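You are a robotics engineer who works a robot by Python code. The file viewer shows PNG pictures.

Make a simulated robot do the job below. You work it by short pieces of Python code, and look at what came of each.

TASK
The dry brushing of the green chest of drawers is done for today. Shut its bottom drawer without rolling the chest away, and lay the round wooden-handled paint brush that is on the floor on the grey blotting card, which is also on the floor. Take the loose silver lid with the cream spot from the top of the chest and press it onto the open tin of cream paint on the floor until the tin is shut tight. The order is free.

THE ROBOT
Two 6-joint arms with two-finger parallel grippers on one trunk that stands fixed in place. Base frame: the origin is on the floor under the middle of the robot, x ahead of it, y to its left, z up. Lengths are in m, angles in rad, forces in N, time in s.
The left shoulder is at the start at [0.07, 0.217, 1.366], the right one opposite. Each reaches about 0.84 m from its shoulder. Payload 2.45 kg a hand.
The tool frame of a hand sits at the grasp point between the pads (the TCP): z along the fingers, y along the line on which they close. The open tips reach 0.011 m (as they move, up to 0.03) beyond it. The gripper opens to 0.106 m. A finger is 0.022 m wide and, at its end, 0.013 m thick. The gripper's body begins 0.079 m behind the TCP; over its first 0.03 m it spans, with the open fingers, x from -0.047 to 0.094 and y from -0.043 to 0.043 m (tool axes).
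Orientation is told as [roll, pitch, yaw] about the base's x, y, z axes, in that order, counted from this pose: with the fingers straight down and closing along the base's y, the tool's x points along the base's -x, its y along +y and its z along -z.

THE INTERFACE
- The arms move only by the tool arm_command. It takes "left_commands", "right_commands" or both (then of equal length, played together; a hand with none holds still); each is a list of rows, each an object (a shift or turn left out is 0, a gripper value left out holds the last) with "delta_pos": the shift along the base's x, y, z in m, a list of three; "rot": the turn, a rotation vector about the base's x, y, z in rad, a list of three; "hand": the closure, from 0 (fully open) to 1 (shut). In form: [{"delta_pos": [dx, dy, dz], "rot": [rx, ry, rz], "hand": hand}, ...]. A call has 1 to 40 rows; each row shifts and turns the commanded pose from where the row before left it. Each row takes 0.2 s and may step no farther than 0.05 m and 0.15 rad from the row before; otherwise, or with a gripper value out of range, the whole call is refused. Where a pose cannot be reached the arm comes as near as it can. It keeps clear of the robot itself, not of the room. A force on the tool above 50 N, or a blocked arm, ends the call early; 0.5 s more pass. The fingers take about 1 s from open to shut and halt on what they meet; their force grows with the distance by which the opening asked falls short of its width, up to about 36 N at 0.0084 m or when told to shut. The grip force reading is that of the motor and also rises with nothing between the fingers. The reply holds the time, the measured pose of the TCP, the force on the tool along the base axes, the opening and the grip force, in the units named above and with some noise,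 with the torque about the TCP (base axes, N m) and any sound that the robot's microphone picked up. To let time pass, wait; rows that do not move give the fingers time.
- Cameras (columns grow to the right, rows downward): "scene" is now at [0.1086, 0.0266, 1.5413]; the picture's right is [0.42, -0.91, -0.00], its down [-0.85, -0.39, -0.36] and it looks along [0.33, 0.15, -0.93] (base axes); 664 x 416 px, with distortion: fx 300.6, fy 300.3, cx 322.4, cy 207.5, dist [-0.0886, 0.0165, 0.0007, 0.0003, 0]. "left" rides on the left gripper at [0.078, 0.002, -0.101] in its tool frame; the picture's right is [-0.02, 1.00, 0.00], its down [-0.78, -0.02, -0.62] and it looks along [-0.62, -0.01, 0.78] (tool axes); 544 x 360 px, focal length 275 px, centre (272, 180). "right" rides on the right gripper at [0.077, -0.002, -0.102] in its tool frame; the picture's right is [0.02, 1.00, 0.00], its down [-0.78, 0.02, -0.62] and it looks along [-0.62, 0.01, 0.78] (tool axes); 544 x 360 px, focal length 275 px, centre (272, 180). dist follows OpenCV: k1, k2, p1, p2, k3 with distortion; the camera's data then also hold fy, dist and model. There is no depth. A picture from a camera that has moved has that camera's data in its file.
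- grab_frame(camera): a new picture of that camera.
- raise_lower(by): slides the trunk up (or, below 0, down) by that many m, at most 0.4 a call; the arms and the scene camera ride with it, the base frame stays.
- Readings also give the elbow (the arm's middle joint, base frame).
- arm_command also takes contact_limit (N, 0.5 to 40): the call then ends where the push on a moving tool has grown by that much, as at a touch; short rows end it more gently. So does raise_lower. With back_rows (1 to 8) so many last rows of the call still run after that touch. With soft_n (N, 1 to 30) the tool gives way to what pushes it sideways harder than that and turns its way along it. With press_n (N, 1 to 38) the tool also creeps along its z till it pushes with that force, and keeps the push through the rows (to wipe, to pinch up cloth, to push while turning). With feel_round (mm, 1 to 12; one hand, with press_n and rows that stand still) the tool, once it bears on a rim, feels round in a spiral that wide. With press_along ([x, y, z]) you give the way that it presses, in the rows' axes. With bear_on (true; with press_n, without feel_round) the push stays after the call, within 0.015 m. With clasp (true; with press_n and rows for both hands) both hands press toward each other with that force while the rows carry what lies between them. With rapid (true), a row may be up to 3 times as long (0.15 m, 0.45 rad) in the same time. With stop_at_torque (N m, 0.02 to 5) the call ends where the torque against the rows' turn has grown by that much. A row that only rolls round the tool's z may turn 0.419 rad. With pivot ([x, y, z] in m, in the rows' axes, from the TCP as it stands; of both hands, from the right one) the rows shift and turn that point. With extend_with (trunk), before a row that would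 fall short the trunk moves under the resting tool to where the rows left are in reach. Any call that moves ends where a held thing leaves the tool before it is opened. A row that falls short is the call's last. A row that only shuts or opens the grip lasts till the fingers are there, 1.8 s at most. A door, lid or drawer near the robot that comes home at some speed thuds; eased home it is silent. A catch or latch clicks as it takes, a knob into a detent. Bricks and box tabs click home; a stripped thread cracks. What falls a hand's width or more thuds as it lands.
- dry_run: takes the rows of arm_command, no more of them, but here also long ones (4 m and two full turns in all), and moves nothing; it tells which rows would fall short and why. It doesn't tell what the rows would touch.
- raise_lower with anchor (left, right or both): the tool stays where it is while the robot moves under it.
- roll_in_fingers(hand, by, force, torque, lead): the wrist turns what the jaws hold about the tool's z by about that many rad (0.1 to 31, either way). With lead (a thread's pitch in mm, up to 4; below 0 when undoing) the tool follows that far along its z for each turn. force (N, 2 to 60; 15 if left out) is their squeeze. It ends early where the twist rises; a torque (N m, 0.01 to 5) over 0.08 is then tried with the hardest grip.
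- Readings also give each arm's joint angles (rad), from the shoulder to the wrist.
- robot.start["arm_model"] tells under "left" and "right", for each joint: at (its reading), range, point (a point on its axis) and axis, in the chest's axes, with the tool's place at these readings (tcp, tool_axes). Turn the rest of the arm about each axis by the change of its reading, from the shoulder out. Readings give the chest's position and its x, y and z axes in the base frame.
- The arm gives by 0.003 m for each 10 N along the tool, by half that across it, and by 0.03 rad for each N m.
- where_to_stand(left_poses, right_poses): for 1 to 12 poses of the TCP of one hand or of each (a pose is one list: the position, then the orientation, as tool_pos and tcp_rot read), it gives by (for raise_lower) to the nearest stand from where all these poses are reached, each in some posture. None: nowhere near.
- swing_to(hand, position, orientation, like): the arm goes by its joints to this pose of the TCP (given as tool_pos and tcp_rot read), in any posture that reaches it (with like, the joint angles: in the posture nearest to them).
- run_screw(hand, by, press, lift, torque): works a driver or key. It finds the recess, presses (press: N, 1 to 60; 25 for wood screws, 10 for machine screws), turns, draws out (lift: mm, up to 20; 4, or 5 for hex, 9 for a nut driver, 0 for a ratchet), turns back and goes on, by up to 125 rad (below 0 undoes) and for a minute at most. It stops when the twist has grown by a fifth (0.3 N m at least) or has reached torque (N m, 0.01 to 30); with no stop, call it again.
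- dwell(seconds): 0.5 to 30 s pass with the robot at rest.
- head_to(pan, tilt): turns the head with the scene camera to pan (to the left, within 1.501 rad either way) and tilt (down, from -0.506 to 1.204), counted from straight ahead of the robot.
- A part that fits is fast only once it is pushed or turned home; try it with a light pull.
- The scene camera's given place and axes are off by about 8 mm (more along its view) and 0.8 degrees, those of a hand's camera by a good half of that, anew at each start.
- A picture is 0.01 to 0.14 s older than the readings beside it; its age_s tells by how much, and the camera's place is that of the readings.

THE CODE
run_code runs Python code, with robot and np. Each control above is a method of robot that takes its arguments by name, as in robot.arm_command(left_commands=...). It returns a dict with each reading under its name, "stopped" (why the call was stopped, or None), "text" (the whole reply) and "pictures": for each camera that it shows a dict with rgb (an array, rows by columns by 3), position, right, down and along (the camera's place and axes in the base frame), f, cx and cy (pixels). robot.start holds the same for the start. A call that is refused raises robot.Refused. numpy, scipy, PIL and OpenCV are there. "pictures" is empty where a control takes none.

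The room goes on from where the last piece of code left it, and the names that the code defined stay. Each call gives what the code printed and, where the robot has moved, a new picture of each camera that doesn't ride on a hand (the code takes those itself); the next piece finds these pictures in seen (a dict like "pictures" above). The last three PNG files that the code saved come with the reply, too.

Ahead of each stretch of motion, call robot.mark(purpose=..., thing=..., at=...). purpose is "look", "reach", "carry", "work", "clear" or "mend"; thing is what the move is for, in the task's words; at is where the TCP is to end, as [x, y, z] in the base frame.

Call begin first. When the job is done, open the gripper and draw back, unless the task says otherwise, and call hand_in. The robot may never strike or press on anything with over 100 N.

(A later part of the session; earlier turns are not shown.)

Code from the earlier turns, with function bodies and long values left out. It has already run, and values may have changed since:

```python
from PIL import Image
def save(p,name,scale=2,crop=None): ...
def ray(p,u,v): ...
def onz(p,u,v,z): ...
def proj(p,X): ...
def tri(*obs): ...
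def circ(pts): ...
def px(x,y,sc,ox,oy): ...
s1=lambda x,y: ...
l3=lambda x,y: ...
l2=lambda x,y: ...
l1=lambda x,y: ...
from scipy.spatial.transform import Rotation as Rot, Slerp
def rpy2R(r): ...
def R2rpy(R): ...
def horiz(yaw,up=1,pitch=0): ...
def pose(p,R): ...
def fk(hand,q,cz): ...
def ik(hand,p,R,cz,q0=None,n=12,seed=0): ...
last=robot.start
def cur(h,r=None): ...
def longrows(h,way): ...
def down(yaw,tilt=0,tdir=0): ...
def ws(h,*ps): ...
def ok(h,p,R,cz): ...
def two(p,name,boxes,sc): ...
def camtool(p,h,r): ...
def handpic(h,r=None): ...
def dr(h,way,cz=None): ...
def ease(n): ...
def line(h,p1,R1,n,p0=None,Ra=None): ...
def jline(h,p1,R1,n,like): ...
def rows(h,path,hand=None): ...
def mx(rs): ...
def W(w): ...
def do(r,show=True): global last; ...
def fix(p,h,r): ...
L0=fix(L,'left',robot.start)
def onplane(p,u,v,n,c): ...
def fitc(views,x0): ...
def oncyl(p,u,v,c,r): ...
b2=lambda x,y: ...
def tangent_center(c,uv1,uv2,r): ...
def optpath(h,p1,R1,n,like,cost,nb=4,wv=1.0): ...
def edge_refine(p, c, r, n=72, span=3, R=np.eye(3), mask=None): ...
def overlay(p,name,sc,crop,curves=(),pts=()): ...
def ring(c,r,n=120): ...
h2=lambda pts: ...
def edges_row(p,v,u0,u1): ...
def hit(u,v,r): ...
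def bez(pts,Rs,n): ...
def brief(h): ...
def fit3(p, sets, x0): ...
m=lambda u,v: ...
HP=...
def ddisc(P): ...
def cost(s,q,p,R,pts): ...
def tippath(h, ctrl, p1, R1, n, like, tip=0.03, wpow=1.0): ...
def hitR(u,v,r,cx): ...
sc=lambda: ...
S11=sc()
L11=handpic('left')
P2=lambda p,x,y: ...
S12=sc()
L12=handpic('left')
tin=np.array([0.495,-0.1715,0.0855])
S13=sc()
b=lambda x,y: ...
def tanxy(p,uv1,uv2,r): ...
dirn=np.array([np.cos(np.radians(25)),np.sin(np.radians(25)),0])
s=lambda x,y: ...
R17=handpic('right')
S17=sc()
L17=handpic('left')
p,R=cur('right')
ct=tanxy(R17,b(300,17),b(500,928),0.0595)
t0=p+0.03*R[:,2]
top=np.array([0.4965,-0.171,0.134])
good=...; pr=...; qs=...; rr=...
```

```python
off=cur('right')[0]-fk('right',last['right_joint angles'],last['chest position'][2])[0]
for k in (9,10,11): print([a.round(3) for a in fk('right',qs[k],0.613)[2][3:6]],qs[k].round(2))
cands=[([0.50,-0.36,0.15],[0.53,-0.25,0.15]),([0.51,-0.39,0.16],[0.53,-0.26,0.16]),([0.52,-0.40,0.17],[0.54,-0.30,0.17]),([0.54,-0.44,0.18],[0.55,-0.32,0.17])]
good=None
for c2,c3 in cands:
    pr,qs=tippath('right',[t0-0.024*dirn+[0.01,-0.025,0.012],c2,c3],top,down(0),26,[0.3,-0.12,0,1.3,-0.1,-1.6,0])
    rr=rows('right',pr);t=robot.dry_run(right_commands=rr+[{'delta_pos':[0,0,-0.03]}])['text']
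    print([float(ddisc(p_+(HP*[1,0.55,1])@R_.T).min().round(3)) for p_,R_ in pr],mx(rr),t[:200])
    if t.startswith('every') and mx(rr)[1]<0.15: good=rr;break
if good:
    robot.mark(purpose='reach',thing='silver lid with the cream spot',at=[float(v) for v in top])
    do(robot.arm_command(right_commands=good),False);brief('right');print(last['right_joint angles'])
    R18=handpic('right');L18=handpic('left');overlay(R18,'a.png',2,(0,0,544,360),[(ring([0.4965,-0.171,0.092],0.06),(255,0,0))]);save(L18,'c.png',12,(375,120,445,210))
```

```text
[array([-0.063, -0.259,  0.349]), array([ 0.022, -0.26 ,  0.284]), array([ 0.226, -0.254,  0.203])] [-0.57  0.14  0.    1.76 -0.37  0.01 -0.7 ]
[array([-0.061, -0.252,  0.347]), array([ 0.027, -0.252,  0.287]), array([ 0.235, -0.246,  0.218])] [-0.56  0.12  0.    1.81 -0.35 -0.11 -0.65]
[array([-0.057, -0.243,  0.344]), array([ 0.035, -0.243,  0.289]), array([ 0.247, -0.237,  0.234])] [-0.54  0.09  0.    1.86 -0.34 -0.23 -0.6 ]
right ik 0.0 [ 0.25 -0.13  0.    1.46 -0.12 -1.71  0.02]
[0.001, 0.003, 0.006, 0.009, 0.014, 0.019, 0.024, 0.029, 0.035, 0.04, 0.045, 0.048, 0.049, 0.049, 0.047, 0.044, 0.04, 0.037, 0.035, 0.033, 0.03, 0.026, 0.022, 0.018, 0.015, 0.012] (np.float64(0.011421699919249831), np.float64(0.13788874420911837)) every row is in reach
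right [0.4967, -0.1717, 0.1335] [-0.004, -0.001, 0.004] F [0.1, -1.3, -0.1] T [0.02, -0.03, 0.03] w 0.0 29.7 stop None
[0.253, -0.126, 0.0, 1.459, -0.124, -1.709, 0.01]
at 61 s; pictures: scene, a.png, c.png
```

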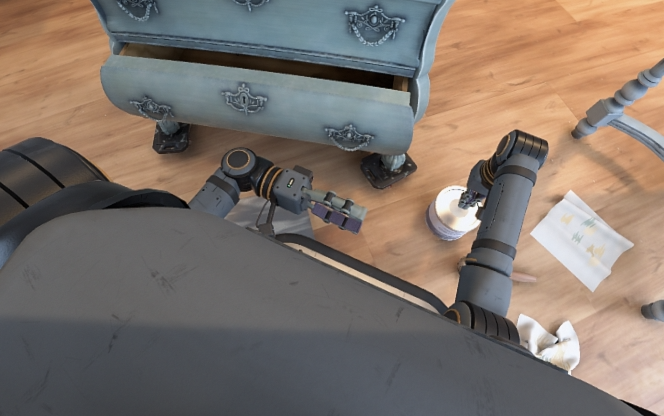

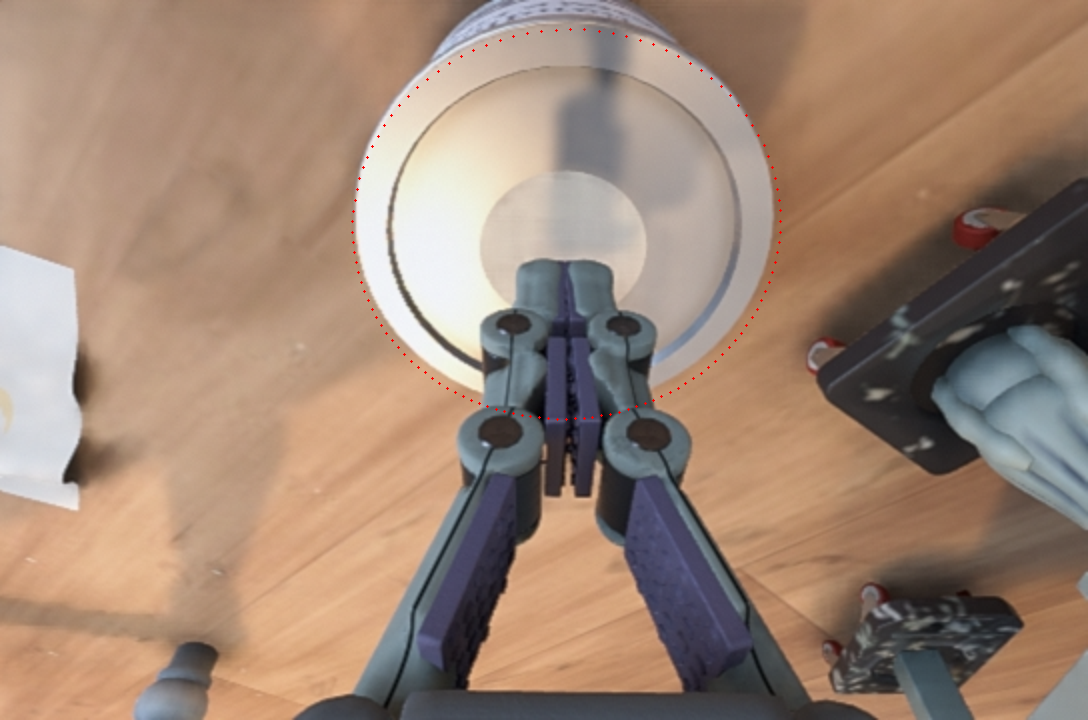

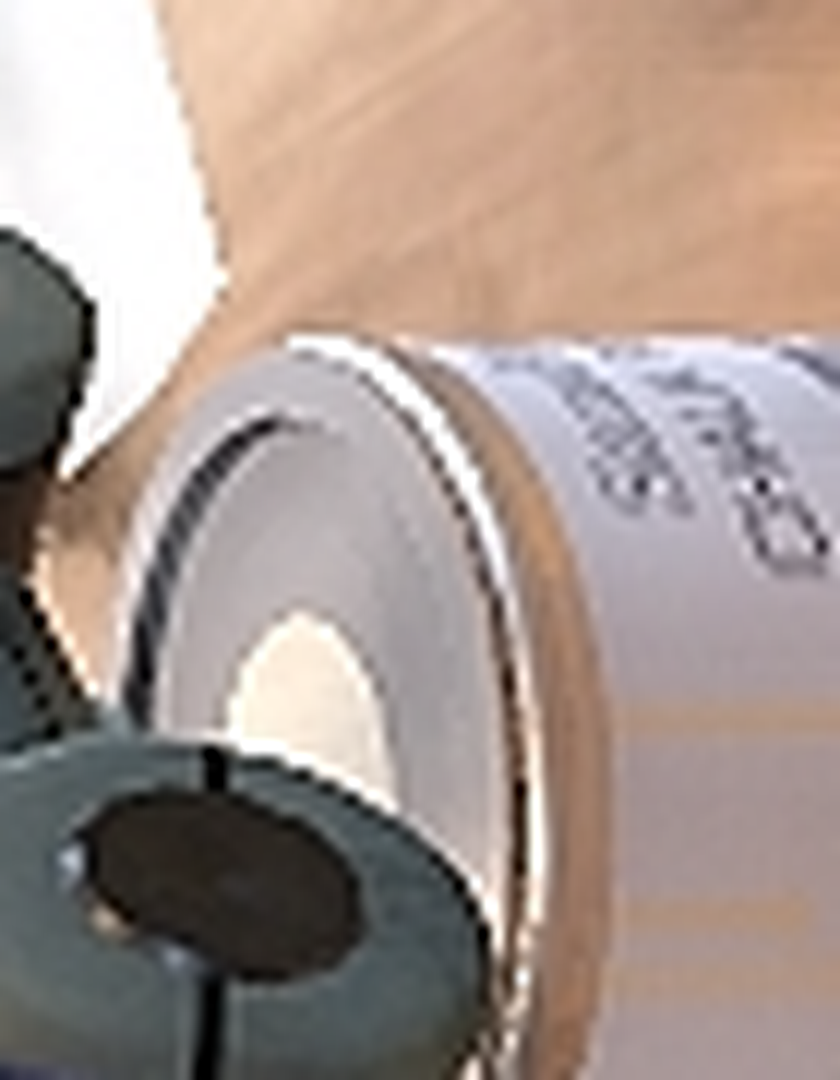

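```python
po=edge_refine(R18,np.array([0.4955,-0.1712,0.0895]),0.06,span=4,mask=lambda u,v:(225<u<350 and v>150) or v<35)
print(fit3(R18,[(po,0.06)],[0.4955,-0.171,0.089,0,0]),circ([onz(R18,u,v,0.089) for u,v in po])[:2])
robot.mark(purpose='work',thing='silver lid with the cream spot',at=[0.4958,-0.1712,0.116])
rr=[{'delta_pos':[-0.0004,0.0002,-0.004]}]*2+[{'delta_pos':[0,0,-d]} for d in (0.003,0.002,0.002,0.0015,0.0015,0.0015)]
do(robot.arm_command(right_commands=rr,contact_limit=4),False);brief('right')
L19=handpic('left')
do(robot.arm_command(right_commands=[{}]*12,press_n=36))
L20=handpic('left');R20=handpic('right')
def strip(Ps,box,scl,name):
    w,h=int((box[2]-box[0])*scl),int((box[3]-box[1])*scl);o=Image.new('RGB',(w*len(Ps),h))
    for i,P in enumerate(Ps):o.paste(Image.fromarray(np.asarray(P['rgb']).astype(np.uint8)).crop(box).resize((w,h),Image.BICUBIC),(i*w,0))
    o.save(name)
strip([L18,L19,L20],(378,140,432,230),9,'a.png');save(R20,'b.png')
```

```text
(array([ 0.4951, -0.1717,  0.0871, -0.016 , -0.007 ]), np.float64(0.00012)) (array([ 0.4944, -0.1716]), np.float64(0.059329116058690116))
right [0.4954, -0.1705, 0.1176] [-0.003, -0.003, 0.004] F [0.2, -0.1, 0.2] T [0.0, 0.03, 0.03] w 0.0 29.8 stop stopped in row 8 (right hand): the force on the tool changed by as much as was asked; the commanded pose now lies on the row's line, as far along as the tool got
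time_s: 65.7
left_tool_pos: [0.2841, 0.0611, 0.2873]
left_tcp_rot: [-1.569, -0.001, -0.004]
left_wrist_force: [-0.3, -0.5, 0.2]
left_mean force: [0.04, 0.04, -0.14]
left_torque: [0.02, -0.01, 0.03]
left_grip_width: 0.06
left_grip_force: 0.0
left_joint angles: [-0.468, 0.304, 0.0, 1.955, 1.852, -1.464, -0.096]
left_elbow: [-0.031, 0.3054, 0.3482]
right_tool_pos: [0.4972, -0.1706, 0.1149]
right_tcp_rot: [-0.004, 0.001, 0.004]
right_wrist_force: [-13.2, -1.0, 34.4]
right_mean force: [-10.83, -0.72, 30.23]
right_torque: [-0.05, 0.36, 0.01]
right_grip_width: 0.0
right_grip_force: 30.3
right_joint angles: [0.257, -0.12, 0.0, 1.391, -0.117, -1.651, 0.017]
right_elbow: [0.1727, -0.1813, 0.3355]
right joints allow a turn about the tool's z of: [2.967, -2.967]
trunk travel left (down, up): [-0.086, 0.854]
chest position: [-0.0016, 0.0006, 0.6133]
chest axes: [[1.0, -0.0001, 0.0021], [0.0001, 1.0, -0.0017], [-0.0021, 0.0017, 1.0]]
head pan, tilt: [0.429, 1.201]
heard: snap
at 66 s; pictures: scene, a.png, b.png
```

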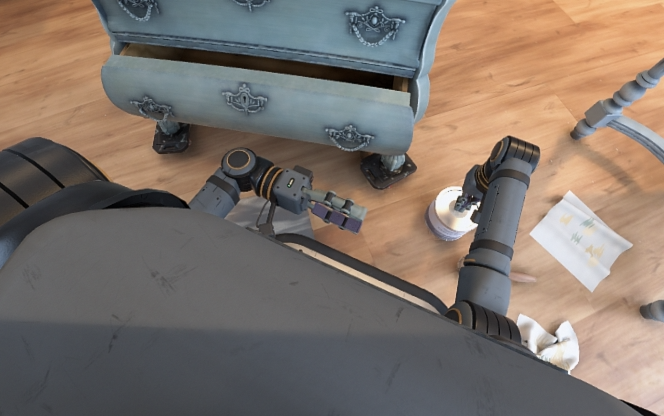

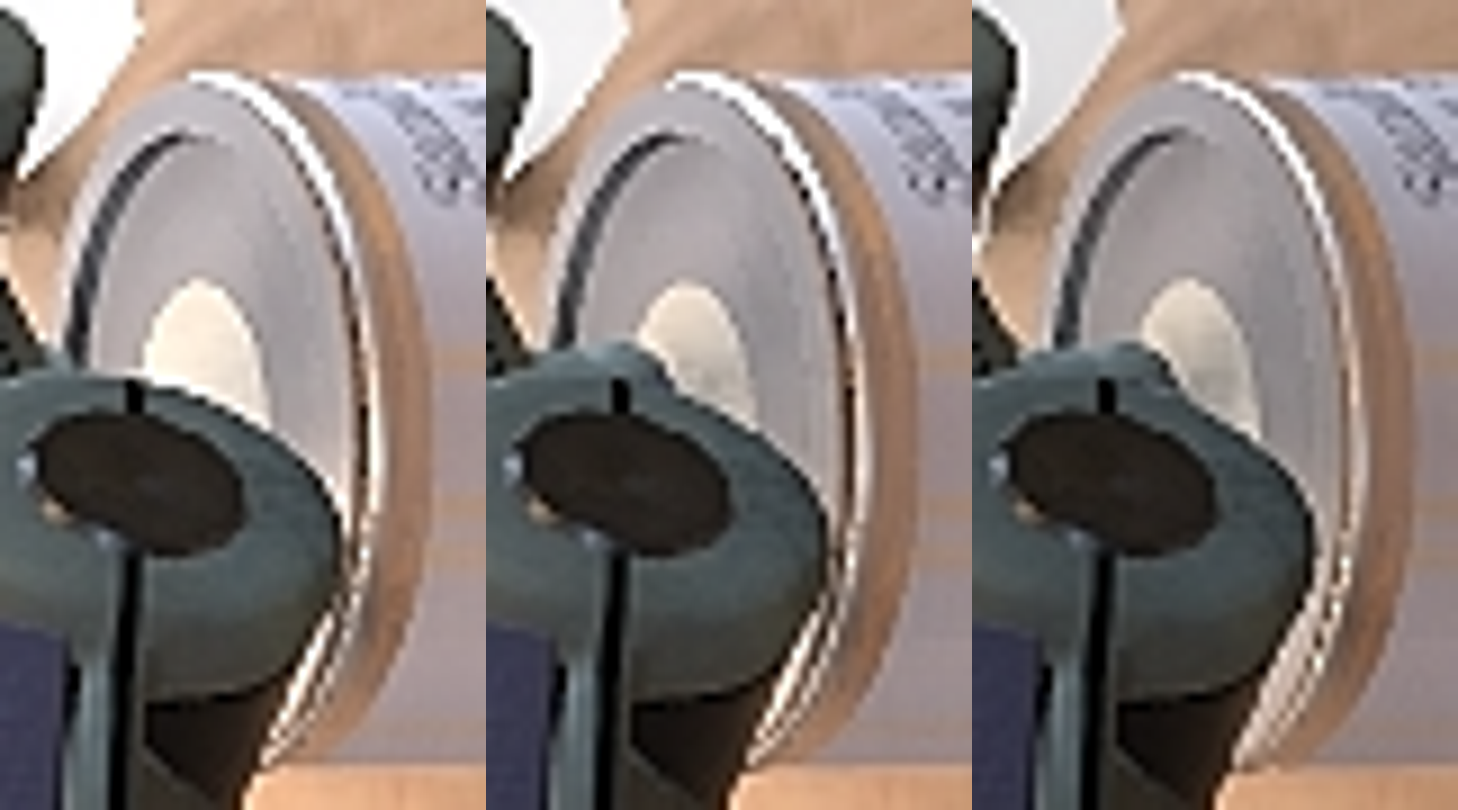

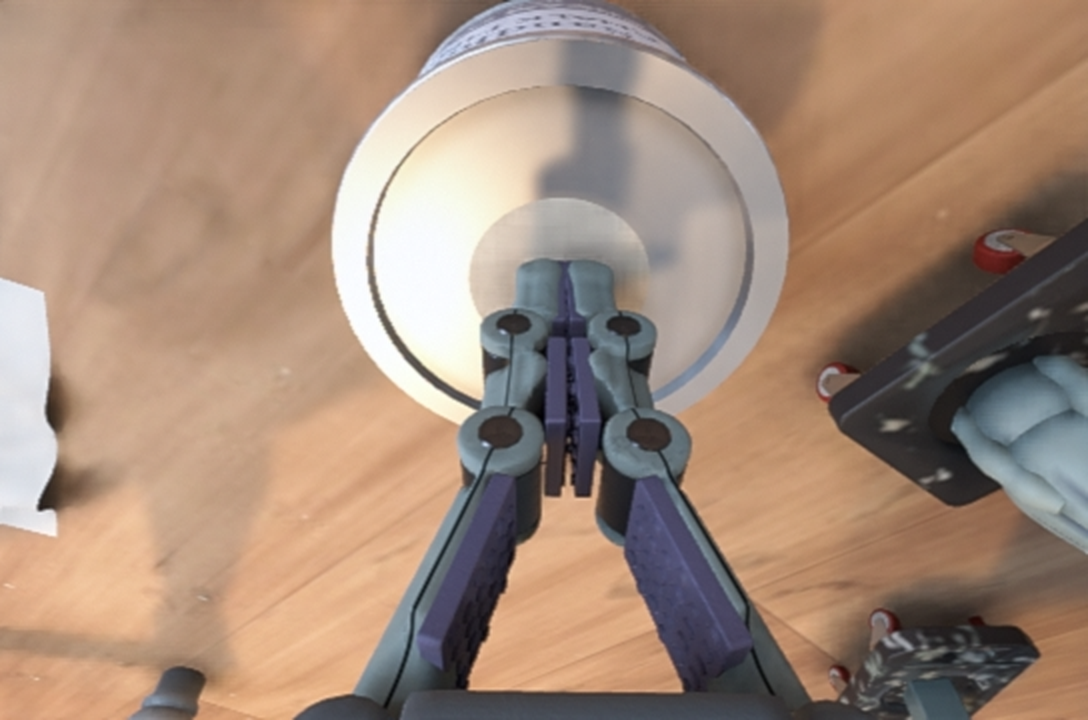

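```python
S20=seen['scene']
strip([S12,S13,S20],(450,245,545,295),5,'a.png');strip([S11,S12],(215,185,335,270),6,'b.png')
tipb=tri((L12,*px(150,155,7,375,65)),(S12,*px(685,648,5,400,150)),P2(L11,993,170),(L0,*px(165,62,4,0,0)));print(tipb)
for P,uv in ((L12,px(150,155,7,375,65)),(S12,px(685,648,5,400,150)),(L11,px(993,170,2,0,0)),(L0,px(165,62,4,0,0))): print(onz(P,*uv,0.008))
for P,uv in ((L12,px(505,215,7,375,65)),(S12,px(310,582,5,400,150))): print(onz(P,*uv,0.022))
```

```text
(array([ 0.4307, -0.4432,  0.0085]), [0.0026, 0.0086, 0.0016, 0.0084])
[ 0.4345 -0.4487  0.008 ]
[ 0.4315 -0.4535  0.008 ]
[ 0.4312 -0.4416  0.008 ]
[ 0.4288 -0.4333  0.008 ]
[ 0.3735 -0.2398  0.022 ]
[ 0.3776 -0.2474  0.022 ]
at 66 s; pictures: a.png, b.png
```

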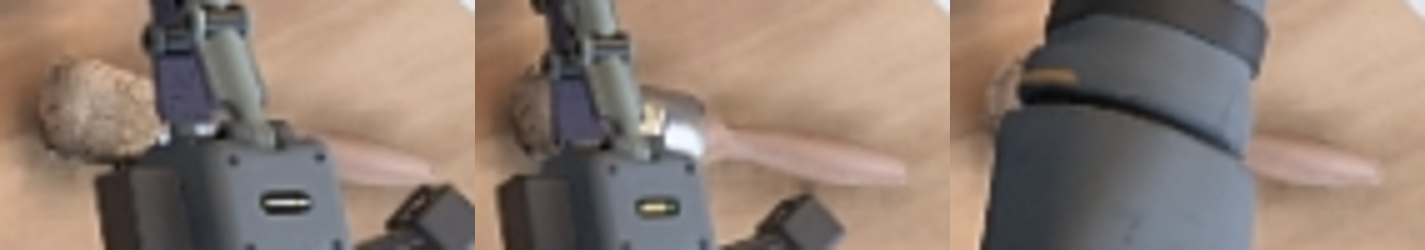

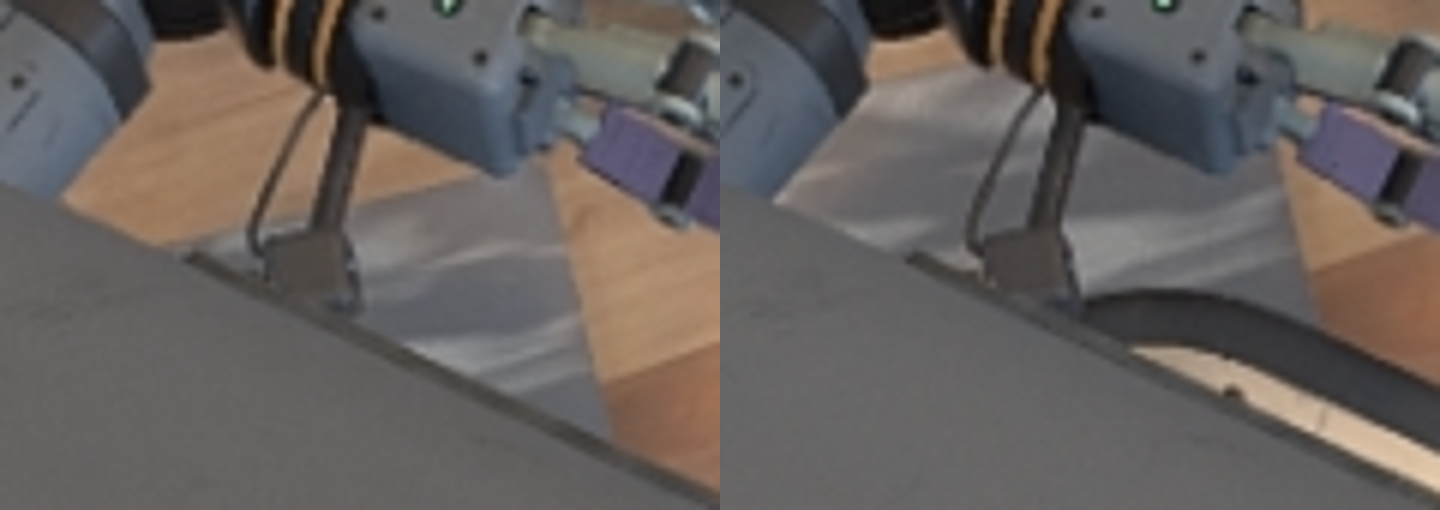

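```python
fer=onz(S13,488.9,269.5,0.02)+[0,0.006,0];print(fer)
p,R=cur('right');Rb=down(105.5);preB=np.array([fer[0],fer[1],0.115])
path=bez([p,p+[0,0,0.075],preB+[0,0,0.075],preB],(R,Rb),20)
# no turn while the tips still bear on the lid
path=[(a,down(105.5*s)) for (a,_),s in zip(path,np.r_[np.zeros(3),np.interp(np.arange(1,18),[0,2,15,17],[0,0.07,0.93,1])])]
rr=rows('right',path,[None]*6+[W(0.07)]*14);rr[0]['delta_pos'][2]+=0.009
t=robot.dry_run(right_commands=rr)['text'];print(mx(rr),t,np.array([a for a,_ in path]))
if t.startswith('every'):
    robot.mark(purpose='reach',thing='round wooden-handled paint brush',at=[float(fer[0]),float(fer[1]),0.035])
    do(robot.arm_command(right_commands=rr));
    R21=handpic('right');L21=handpic('left');save(R21,'a.png');strip([L19,L20,L21],(378,140,432,230),9,'b.png')
```

```text
[ 0.3992 -0.3129  0.02  ]
(np.float64(0.01705980918974808), np.float64(0.12181055617957383)) every row is in reach [[ 0.4971 -0.1708  0.1198]
 [ 0.4964 -0.1718  0.1262]
 [ 0.4949 -0.174   0.1337]
 [ 0.4921 -0.1779  0.1416]
 [ 0.488  -0.1839  0.1494]
 [ 0.4824 -0.1921  0.1566]
 [ 0.4753 -0.2024  0.1627]
 [ 0.467  -0.2144  0.1673]
 [ 0.4578 -0.2277  0.1702]
 [ 0.4482 -0.2418  0.1712]
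 [ 0.4385 -0.2558  0.1702]
 [ 0.4293 -0.2691  0.1673]
 [ 0.4211 -0.2812  0.1627]
 [ 0.414  -0.2914  0.1567]
 [ 0.4084 -0.2996  0.1495]
 [ 0.4042 -0.3056  0.1417]
 [ 0.4015 -0.3095  0.1338]
 [ 0.4    -0.3118  0.1263]
 [ 0.3993 -0.3127  0.1199]
 [ 0.3992 -0.3129  0.115 ]]
time_s: 70.2
left_tool_pos: [0.2844, 0.0609, 0.2869]
left_tcp_rot: [-1.569, 0.003, -0.005]
left_wrist_force: [0.0, 0.4, 0.2]
left_torque: [-0.03, 0.01, 0.0]
left_grip_width: 0.06
left_grip_force: 0.0
left_joint angles: [-0.468, 0.305, 0.0, 1.957, 1.852, -1.463, -0.096]
left_elbow: [-0.0305, 0.3064, 0.348]
right_tool_pos: [0.3975, -0.3118, 0.1078]
right_tcp_rot: [0.004, -0.005, 1.837]
right_wrist_force: [-0.7, -0.4, 0.3]
right_torque: [0.0, -0.02, 0.01]
right_grip_width: 0.0696
right_grip_force: 0.2
right_joint angles: [-0.087, 0.36, 0.0, 1.731, 0.363, -1.637, -1.78]
right_elbow: [0.0748, -0.3188, 0.3331]
right joints allow a turn about the tool's z of: [4.712, -1.222]
trunk travel left (down, up): [-0.086, 0.854]
chest position: [0.002, -0.0, 0.6122]
chest axes: [[1.0, 0.0, -0.0014], [0.0, 1.0, 0.0003], [0.0014, -0.0003, 1.0]]
head pan, tilt: [0.429, 1.201]
at 70 s; pictures: scene, a.png, b.png
```

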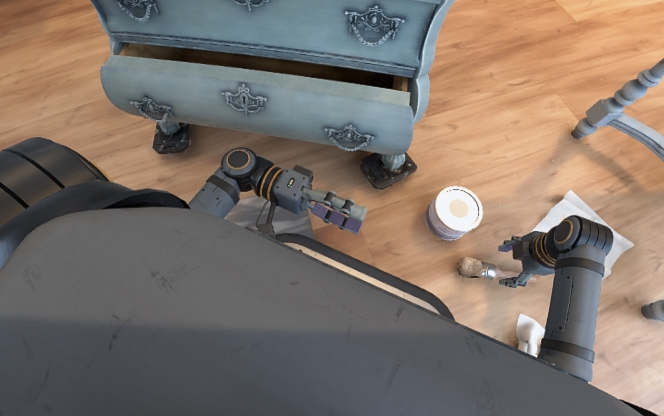

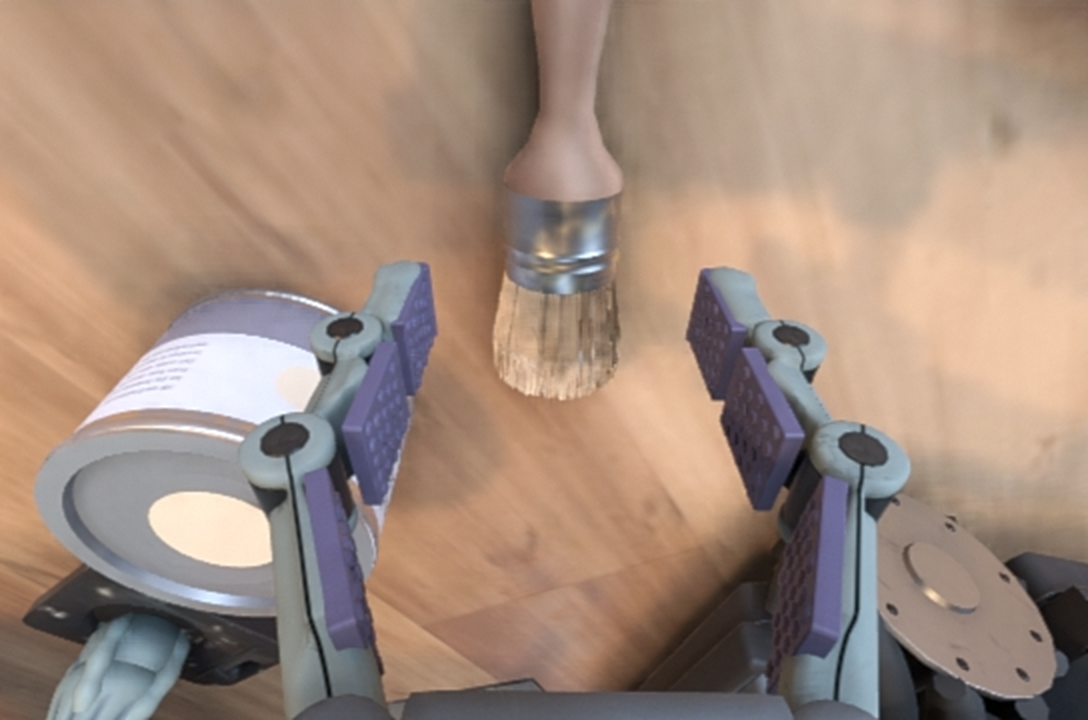

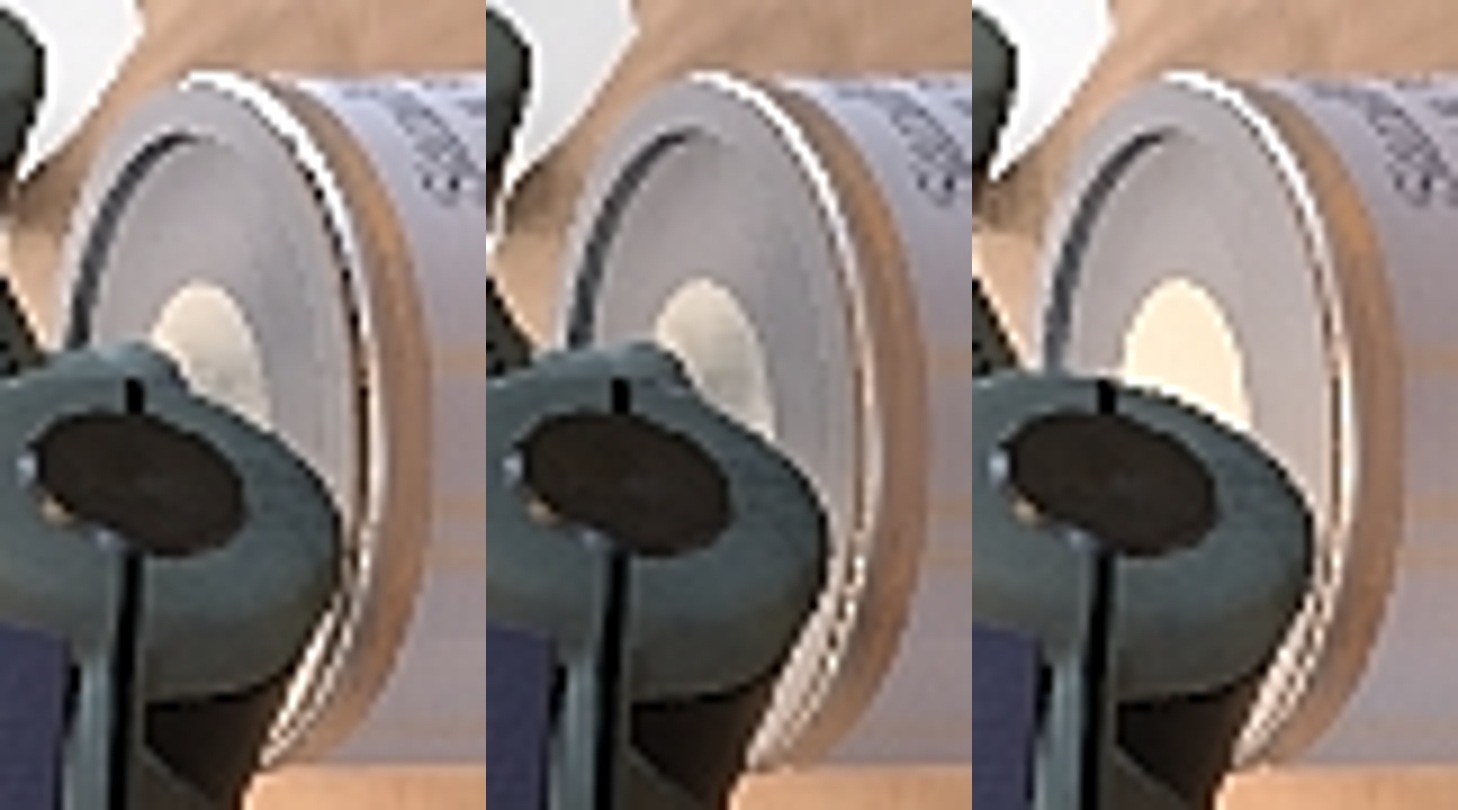

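```python
A=[onz(*P2(R21,x,y),z) for x,y,z in [(503,190,0.02),(622,190,0.02),(506,275,0.021),(615,277,0.021),(540,100,0.016),(596,100,0.016),(530,2,0.013),(611,2,0.013),(493,345,0.024),(621,345,0.024)]]
for i in range(0,10,2): print((A[i]+A[i+1])/2,np.linalg.norm(A[i]-A[i+1]))
fc=sum(A[:4])/4;ax=(A[8]+A[9]-A[6]-A[7]);yawb=np.degrees(np.arctan2(ax[1],ax[0]));print(fc,yawb)
Rb=down(yawb);gB=np.array([fc[0],fc[1],0.037])-0.002*ax/np.linalg.norm(ax)*[1,1,0]
do(robot.arm_command(right_commands=rows('right',line('right',gB,Rb,7))),False);brief('right')
R22=handpic('right');save(R22,'a.png')
if abs(last['right_wrist_force'][2])<3:
    do(robot.arm_command(right_commands=[{'hand':W(0.026)},{}]),False);brief('right')
    R23=handpic('right');save(R23,'b.png')
```

```text
[ 0.3975 -0.3174  0.02  ] 0.04146312639747494
[ 0.3881 -0.2851  0.021 ] 0.04202403127126463
[ 0.4042 -0.3448  0.016 ] 0.018033659647118356
[ 0.4114 -0.37    0.013 ] 0.024006398716563696
[ 0.3803 -0.255   0.024 ] 0.05329948744900511
[ 0.3928 -0.3012  0.0205] 105.12933469816052
right [0.3946, -0.3043, 0.0373] [0.007, 0.001, 1.838] F [0.4, -0.5, -0.1] T [-0.02, 0.02, 0.0] w 0.0696 0.0 stop None
right [0.3947, -0.3042, 0.0377] [0.001, -0.002, 1.837] F [-1.0, 0.4, -1.2] T [0.01, 0.01, 0.03] w 0.0412 36.0 stop None
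at 73 s; pictures: scene, a.png, b.png
```

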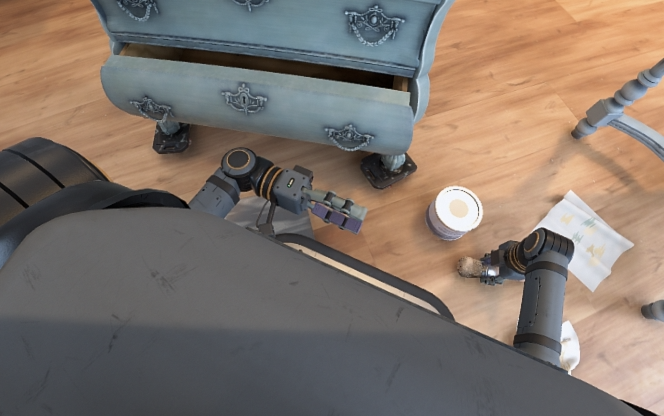

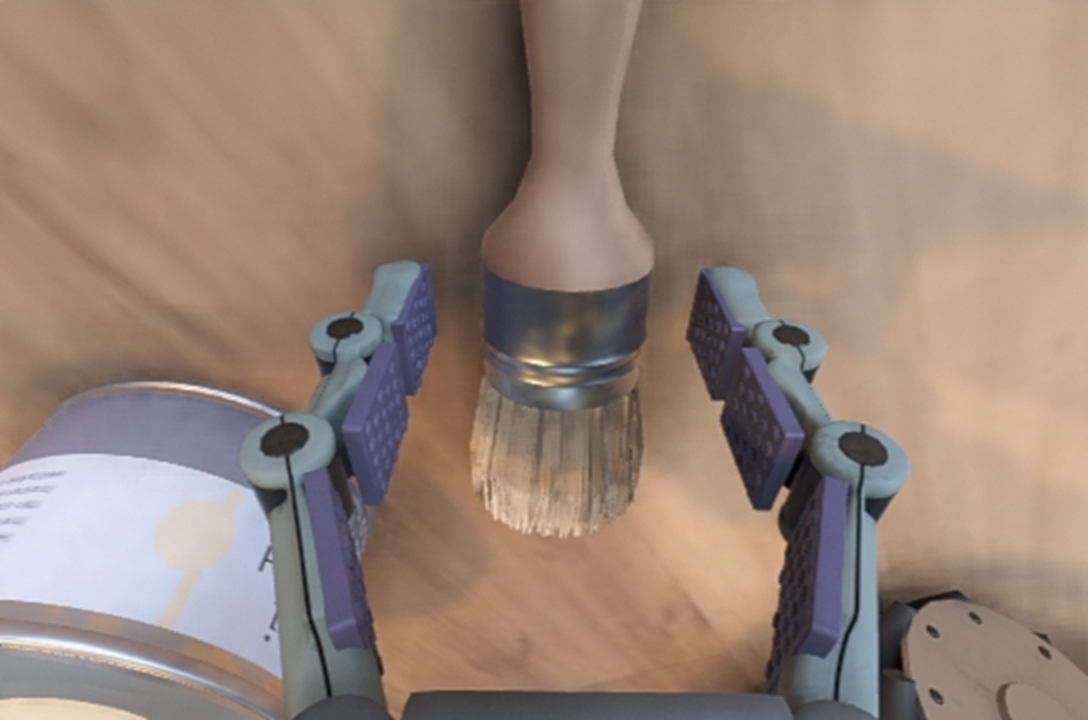

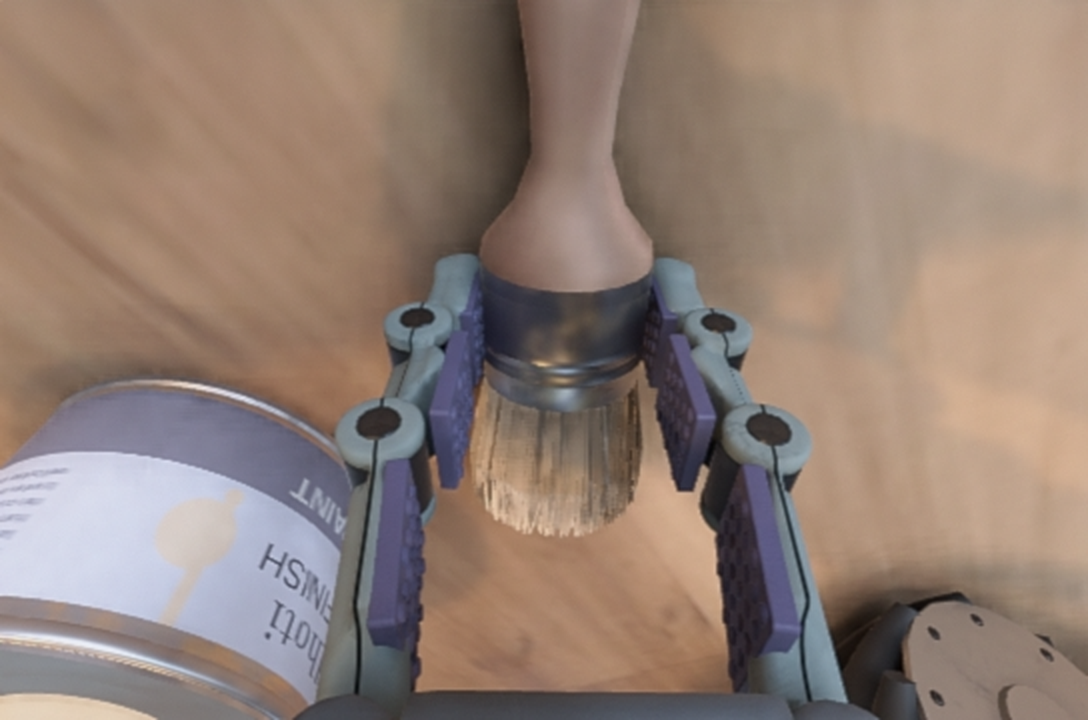

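```python
p,R=cur('right')
neck,_=tri(P2(R21,568,105),P2(R22,572,150));f1,_=tri(P2(R21,562,190),P2(R22,567,262));print(neck,f1,R.T@(neck-p),R.T@(f1-p))
for z in (0.012,0.016,0.02,0.024):
    print(z,[np.linalg.norm(onz(*P2(P,x1,y),z)-onz(*P2(P,x2,y),z)).round(4) for P,x1,x2,y in ((R21,540,596,100),(R22,531,614,140),(R21,503,622,190),(R22,482,653,262))])
HR=np.array([0.37,-0.022,0.39]);RH=down(0,72,90)
def cost(s,q,p_,R_,pts):
    tipz=(p_+R_@np.array([0.148,0,0.03]));hd=p_+R_@np.array([-0.065,0,0.015])
    return np.array([20*max(0,-0.08-q[1]),40*max(0,min(0.36,0.01+0.55*s)-tipz[2]),40*max(0,min(0.3,0.02+0.55*s)-hd[2]),20*max(0,hd[0]-0.44),20*max(0,hd[1]-0.0)])
pr,qs=optpath('right',HR,RH,22,[-0.1,0,0,1.9,-1.2,-1.7,0.2],cost)
for (a,B),q in zip(pr,qs): print(a,a+B@np.array([0.148,0,0.03]),a+B@np.array([-0.065,0,0.015]),q.round(2))
hp=HR+RH@np.array([0.068,0,0.022]);preL=hp+[0,0.075,0];print(hp)
rr=rows('right',pr);rl=rows('left',line('left',preL,horiz(-90,-1),22))
print(mx(rr),robot.dry_run(right_commands=rr,left_commands=rl)['text'],dr('left',[(preL,horiz(-90,-1)),(hp+[0,0.016,0],horiz(-90,-1))]))
```

```text
[ 0.4032 -0.3411  0.0072] [ 0.3953 -0.3113  0.0036] [0.0379 0.0015 0.0305] [0.007  0.0013 0.0341]
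0.012 [np.float64(0.0184), np.float64(0.0182), np.float64(0.0432), np.float64(0.0433)]
0.016 [np.float64(0.018), np.float64(0.0176), np.float64(0.0424), np.float64(0.0419)]
0.02 [np.float64(0.0177), np.float64(0.017), np.float64(0.0415), np.float64(0.0405)]
0.024 [np.float64(0.0173), np.float64(0.0165), np.float64(0.0406), np.float64(0.0391)]
right ik 0.0 [-0.07  0.09  0.    2.19  1.37 -1.68  0.54]
[ 0.4044 -0.2909  0.0549] [ 0.4369 -0.4338  0.0183] [ 0.3904 -0.2269  0.0428] [-0.06  0.26  0.    1.56  0.3  -1.49 -1.8 ]
[ 0.4158 -0.2728  0.0792] [ 0.4404 -0.4147  0.0339] [ 0.4055 -0.2074  0.0711] [-0.04  0.26  0.    1.61  0.36 -1.54 -1.72]
[ 0.4265 -0.2503  0.1101] [ 0.4424 -0.3895  0.0537] [ 0.4204 -0.184   0.1072] [-0.02  0.26  0.    1.68  0.44 -1.62 -1.63]
[ 0.4342 -0.2244  0.1463] [ 0.4411 -0.3584  0.077 ] [ 0.4323 -0.1578  0.1496] [ 0.01  0.25  0.    1.75  0.53 -1.69 -1.52]
[ 0.4372 -0.1959  0.1855] [ 0.4344 -0.322   0.1026] [ 0.4396 -0.13    0.1958] [ 0.03  0.24  0.    1.82  0.64 -1.77 -1.38]
[ 0.4349 -0.1661  0.2258] [ 0.4211 -0.2816  0.1294] [ 0.4419 -0.1021  0.2433] [ 0.06  0.23  0.    1.9   0.75 -1.83 -1.22]
[ 0.4282 -0.1367  0.2654] [ 0.4011 -0.2386  0.1573] [ 0.4406 -0.0758  0.2897] [ 0.08  0.22  0.    1.96  0.88 -1.88 -1.04]
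[ 0.4187 -0.1091  0.3034] [ 0.3754 -0.195   0.187 ] [ 0.4376 -0.0526  0.3335] [ 0.1   0.2   0.    2.02  1.01 -1.91 -0.83]
[ 0.4083 -0.0849  0.3391] [ 0.3463 -0.1533  0.2196] [ 0.4347 -0.0338  0.3729] [ 0.11  0.18  0.    2.07  1.13 -1.91 -0.61]
[ 0.3983 -0.0652  0.3714] [ 0.3166 -0.116   0.255 ] [ 0.4328 -0.0199  0.4063] [ 0.12  0.16  0.    2.11  1.24 -1.9  -0.39]
[ 0.3895 -0.0502  0.3987] [ 0.2893 -0.0851  0.2912] [ 0.4317 -0.0106  0.4318] [ 0.13  0.14  0.    2.14  1.32 -1.88 -0.18]
[ 0.3824 -0.0397  0.4191] [ 0.2666 -0.0613  0.3245] [ 0.4311 -0.0049  0.4484] [ 0.12  0.13  0.    2.17  1.38 -1.85  0.01]
[ 0.3769 -0.0326  0.4317] [ 0.2495 -0.044   0.3516] [ 0.4307 -0.0017  0.4562] [ 0.11  0.12  0.    2.19  1.42 -1.82  0.16]
[ 0.3732 -0.0281  0.4369] [ 0.2374 -0.0317  0.3708] [ 0.4306 -0.0002  0.4562] [ 0.1   0.11  0.    2.2   1.44 -1.8   0.27]
[ 0.3708 -0.0253  0.4359] [ 0.2296 -0.0228  0.3824] [0.4307 0.0002 0.4504] [ 0.08  0.1   0.    2.2   1.45 -1.78  0.36]
[ 0.3695 -0.0235  0.4308] [ 0.2249 -0.016   0.3879] [ 0.4311 -0.0001  0.441 ] [ 0.05  0.1   0.    2.2   1.45 -1.76  0.41]
[ 0.369  -0.0225  0.4234] [ 0.2223 -0.0104  0.3895] [ 0.4318 -0.001   0.4299] [ 0.02  0.09  0.    2.2   1.44 -1.75  0.45]
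[ 0.369  -0.022   0.4153] [ 0.2212 -0.0056  0.3887] [ 0.4326 -0.0023  0.4185] [-0.    0.09  0.    2.2   1.42 -1.73  0.48]
[ 0.3692 -0.0218  0.4073] [ 0.221  -0.0015  0.3867] [ 0.4335 -0.0038  0.4079] [-0.02  0.09  0.    2.19  1.41 -1.72  0.5 ]
[ 0.3696 -0.0218  0.4002] [0.2213 0.0019 0.3845] [ 0.4342 -0.0053  0.3986] [-0.04  0.09  0.    2.19  1.39 -1.7   0.52]
[ 0.3698 -0.0219  0.3943] [0.2217 0.0046 0.3824] [ 0.4347 -0.0067  0.391 ] [-0.06  0.09  0.    2.19  1.38 -1.69  0.53]
[ 0.37  -0.022  0.39 ] [0.222  0.0065 0.3807] [ 0.435  -0.0077  0.3854] [-0.07  0.09  0.    2.19  1.37 -1.68  0.54]
[ 0.302  -0.0011  0.3832]
(np.float64(0.05009871701255258), np.float64(0.18060250656898877)) every row is in reach every row is in reach
at 73 s; pictures: scene
```

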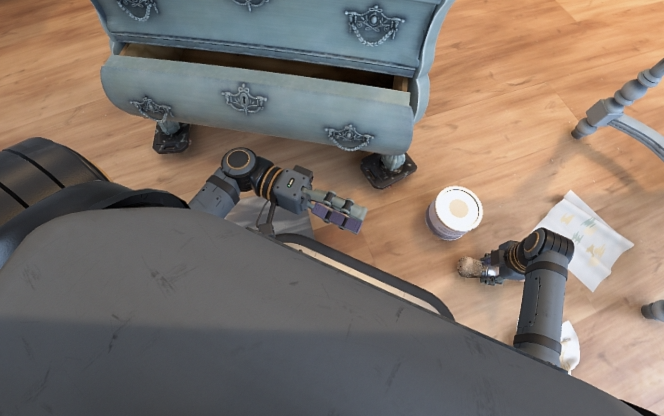

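```python
n=24
pos=bez([p,p+[0,0,0.2],[0.38,-0.2,0.39],HR],(R,RH),n)
rv=Rot.from_matrix(RH@R.T).as_rotvec();sr=np.r_[0,0,ease(n-2)]
pr=[(a,Rot.from_rotvec(rv*s).as_matrix()@R) for (a,_),s in zip(pos,sr)]
for a,B in pr[::2]: print(a,a+B@np.array([0.148,0,0.03]),a+B@np.array([-0.065,0,0.015]))
rr=rows('right',pr);rl=rows('left',line('left',preL,horiz(-90,-1),n))
t=robot.dry_run(right_commands=rr,left_commands=rl)['text'];print(mx(rr),t)
hd=np.array([a+B@np.array([-0.065,0,0.015]) for a,B in pr]);cl_=np.hypot(np.maximum(0,np.linalg.norm(hd[:,:2]-tin[:2],axis=1)-0.061),np.maximum(0,hd[:,2]-0.09)).min();print(cl_)
if t.startswith('every') and mx(rr)[1]<0.15 and mx(rr)[0]<0.05 and cl_>0.05:
    robot.mark(purpose='carry',thing='round wooden-handled paint brush',at=[float(v) for v in HR])
    do(robot.arm_command(right_commands=rr,left_commands=rl))
    R24=handpic('right');L24=handpic('left');save(R24,'a.png');save(L24,'b.png')
```

```text
[ 0.3947 -0.3041  0.0484] [ 0.4336 -0.4468  0.0181] [ 0.3776 -0.2414  0.0335]
[ 0.3945 -0.3026  0.0799] [ 0.4282 -0.4459  0.0464] [ 0.379  -0.2391  0.0665]
[ 0.3938 -0.2976  0.1218] [ 0.4113 -0.4414  0.0789] [ 0.3837 -0.2324  0.1127]
[ 0.3925 -0.2872  0.1698] [ 0.3865 -0.4282  0.116 ] [ 0.3904 -0.2207  0.1661]
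[ 0.3904 -0.2699  0.2196] [ 0.3558 -0.4024  0.156 ] [ 0.3988 -0.2037  0.2214]
[ 0.3877 -0.245   0.2671] [ 0.3223 -0.3621  0.1977] [ 0.4081 -0.1818  0.2734]
[ 0.3844 -0.2131  0.3088] [ 0.2897 -0.3079  0.2393] [ 0.4172 -0.1557  0.3177]
[ 0.381  -0.1756  0.3421] [ 0.2619 -0.2436  0.2788] [ 0.425  -0.1263  0.3513]
[ 0.3776 -0.1352  0.366 ] [ 0.2415 -0.1747  0.3138] [ 0.4306 -0.0953  0.3733]
[ 0.3746 -0.0951  0.3806] [ 0.2291 -0.1081  0.3425] [ 0.4339 -0.0647  0.3845]
[ 0.3722 -0.0591  0.3877] [ 0.2234 -0.0505  0.3635] [ 0.4351 -0.037   0.3877]
[ 0.3705 -0.0315  0.3899] [ 0.222  -0.0077  0.3768] [ 0.4352 -0.0153  0.3864]
(np.float64(0.0268905619105639), np.float64(0.1270289988902692)) right hand would fall short: row 9, 10, 11, 12, 13 (row 9: joint 5 at its end (1 is at the shoulder); short by 0.019 m and 0.07 rad; another posture of the arm reaches the last pose; with extend_with the robot looks for a place from which the rows are in reach)
0.06966030753664619
at 73 s; pictures: scene
```

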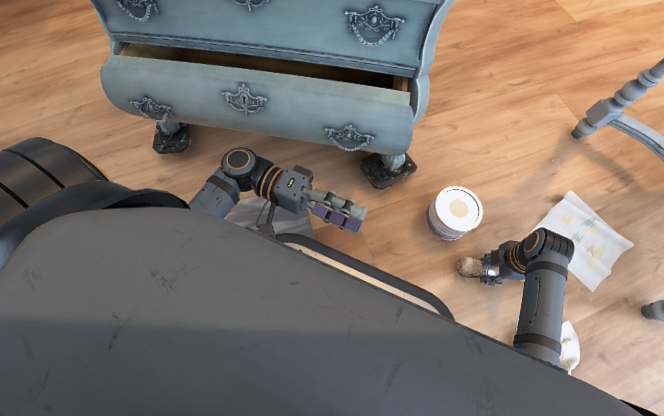

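```python
for c1,c2 in (([0,0.0,0.15],[0.385,-0.15,0.36]),([0,0.02,0.14],[0.39,-0.12,0.35]),([0,0.03,0.13],[0.39,-0.08,0.33])):
    pos=bez([p,p+c1,c2,HR],(R,RH),n);sr=np.r_[0,ease(n-1)]
    pr=[(a,Rot.from_rotvec(rv*s).as_matrix()@R) for (a,_),s in zip(pos,sr)]
    rr=rows('right',pr);t=robot.dry_run(right_commands=rr,left_commands=rl)['text']
    hd=np.array([a+B@np.array([-0.065,0,0.015]) for a,B in pr]);cl_=np.hypot(np.maximum(0,np.linalg.norm(hd[:,:2]-tin[:2],axis=1)-0.061),np.maximum(0,hd[:,2]-0.09)).min()
    tp=np.array([a+B@np.array([0.148,0,0.03]) for a,B in pr]);print(mx(rr),t[:120],cl_,tp[:3,2],tp[tp[:,0]<0.28][0])
    if t.startswith('every') and mx(rr)[1]<0.15 and mx(rr)[0]<0.05 and cl_>0.05:
        robot.mark(purpose='carry',thing='round wooden-handled paint brush',at=[float(v) for v in HR])
        do(robot.arm_command(right_commands=rr,left_commands=rl))
        R24=handpic('right');L24=handpic('left');save(R24,'a.png');save(L24,'b.png');break
```

```text
(np.float64(0.028257607498087773), np.float64(0.12169635450868878)) right hand would fall short: row 10, 11, 12, 13 (row 10: joint 5 at its end (1 is at the shoulder); short by 0.029 m and 0.06179377803742123 [0.0155 0.0233 0.0328] [ 0.272  -0.249   0.2339]
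(np.float64(0.028573880016065235), np.float64(0.12169635450868878)) right hand would fall short: row 10, 11, 12, 13, 14 (row 10: joint 5 at its end (1 is at the shoulder); short by 0.03 m  0.056550110024673174 [0.0149 0.0221 0.0308] [ 0.2742 -0.2304  0.2268]
(np.float64(0.029107576552707577), np.float64(0.12169635450868878)) right hand would fall short: row 10, 11, 12, 13, 14, 15 (row 10: joint 5 at its end (1 is at the shoulder); short by 0.0 0.052086779921921254 [0.0144 0.0208 0.0287] [ 0.2742 -0.2102  0.2153]
at 73 s; pictures: scene
```

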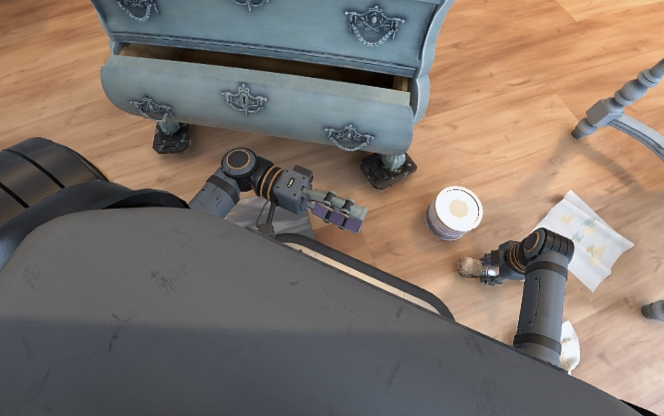

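```python
for c1,c2 in (([0,0.0,0.18],[0.385,-0.18,0.38]),([0,0,0.2],[0.38,-0.22,0.39])):
    pr,qs=tippath('right',[p+c1,c2],HR,RH,n,[-0.07,0.09,0,2.19,1.37,-1.68,0.54],tip=0.0,wpow=1.15)
    rr=rows('right',pr);t=robot.dry_run(right_commands=rr,left_commands=rl)['text']
    hd=np.array([a+B@np.array([-0.065,0,0.015]) for a,B in pr]);cl_=np.hypot(np.maximum(0,np.linalg.norm(hd[:,:2]-tin[:2],axis=1)-0.061),np.maximum(0,hd[:,2]-0.09)).min()
    tp=np.array([a+B@np.array([0.148,0,0.03]) for a,B in pr]);print(mx(rr),t[:120],cl_,tp[:3,2],tp[tp[:,0]<0.28][0])
    if t.startswith('every') and mx(rr)[1]<0.15 and mx(rr)[0]<0.05 and cl_>0.05 and tp[tp[:,0]<0.27][0][2]>0.27:
        robot.mark(purpose='carry',thing='round wooden-handled paint brush',at=[float(v) for v in HR])
        do(robot.arm_command(right_commands=rr,left_commands=rl))
        R24=handpic('right');L24=handpic('left');save(R24,'a.png');save(L24,'b.png');break
```

```text
right ik 0.0 [-0.07  0.09  0.    2.19  1.37 -1.68  0.54]
(np.float64(0.027320185767653278), np.float64(0.18627429570936985)) every row is in reach 0.06283558404470312 [0.0181 0.0318 0.0478] [ 0.2742 -0.1409  0.2643]
right ik 0.0 [-0.07  0.09  0.    2.19  1.37 -1.68  0.54]
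(np.float64(0.026455681646806825), np.float64(0.2009397752768322)) every row is in reach 0.0661199202169313 [0.0194 0.0347 0.0527] [ 0.2785 -0.1678  0.2685]
at 73 s; pictures: scene
```

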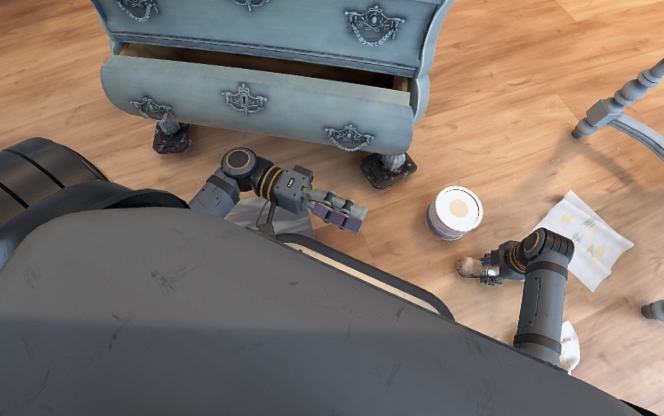

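```python
def resample(h,path,vp=0.032,vr=0.135,n=None):
    P=[cur(h)]+list(path);X=np.array([a for a,_ in P]);Rs=Rot.from_matrix(np.array([B for _,B in P]))
    c=np.maximum(np.linalg.norm(np.diff(X,axis=0),axis=1)/vp,(Rs[1:]*Rs[:-1].inv()).magnitude()/vr)+1e-6;s=np.r_[0,np.cumsum(c)]
    if n is None:n=int(np.ceil(s[-1]+2.2))
    w=np.ones(n);w[[0,-1]]=0.3;w[[1,-2]]=0.7;w[[2,-3]]=0.9;u=np.minimum(np.cumsum(w)/w.sum()*s[-1],s[-1]);sl=Slerp(s,Rs)
    return [(np.array([np.interp(v,s,X[:,k]) for k in range(3)]),sl(v).as_matrix()) for v in u]
pr,qs=tippath('right',[p+[0,0,0.2],[0.385,-0.2,0.39]],HR,RH,60,[-0.07,0.09,0,2.19,1.37,-1.68,0.54],tip=0.0,wpow=1.15)
pr=resample('right',pr);rr=rows('right',pr);rl=rows('left',line('left',preL,horiz(-90,-1),len(rr)))
t=robot.dry_run(right_commands=rr,left_commands=rl)['text'];print(len(rr),mx(rr),t)
if t.startswith('every') and mx(rr)[1]<0.15:
    robot.mark(purpose='carry',thing='round wooden-handled paint brush',at=[float(v) for v in HR])
    do(robot.arm_command(right_commands=rr,left_commands=rl))
    R24=handpic('right');L24=handpic('left');save(R24,'a.png');save(L24,'b.png')
```

```text
right ik 0.0 [-0.07  0.09  0.    2.19  1.37 -1.68  0.54]
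25 (np.float64(0.03176546872228191), np.float64(0.13402565673547093)) every row is in reach
time_s: 78.6
left_tool_pos: [0.3025, 0.0733, 0.382]
left_tcp_rot: [-1.569, 0.003, -0.005]
left_wrist_force: [-0.1, 0.0, 0.4]
left_torque: [0.0, 0.0, 0.0]
left_grip_width: 0.06
left_grip_force: 0.1
left_joint angles: [-0.435, 0.592, 0.0, 2.199, 2.068, -1.243, 0.108]
left_elbow: [-0.0084, 0.3798, 0.3733]
right_tool_pos: [0.3694, -0.0221, 0.3909]
right_tcp_rot: [1.256, 0.003, 0.006]
right_wrist_force: [-0.2, 0.1, -1.0]
right_torque: [0.01, -0.03, -0.01]
right_grip_width: 0.0412
right_grip_force: 35.9
right_joint angles: [-0.066, 0.087, 0.0, 2.187, 1.377, -1.689, 0.541]
right_elbow: [0.0809, -0.2435, 0.3151]
left joints allow a turn about the tool's z of: [2.967, -2.793]
right joints allow a turn about the tool's z of: [2.443, -3.491]
trunk travel left (down, up): [-0.086, 0.854]
chest position: [0.002, 0.0005, 0.6122]
chest axes: [[1.0, 0.0, -0.0015], [0.0, 1.0, -0.0005], [0.0015, 0.0005, 1.0]]
head pan, tilt: [0.429, 1.201]
at 79 s; pictures: scene, a.png, b.png
```

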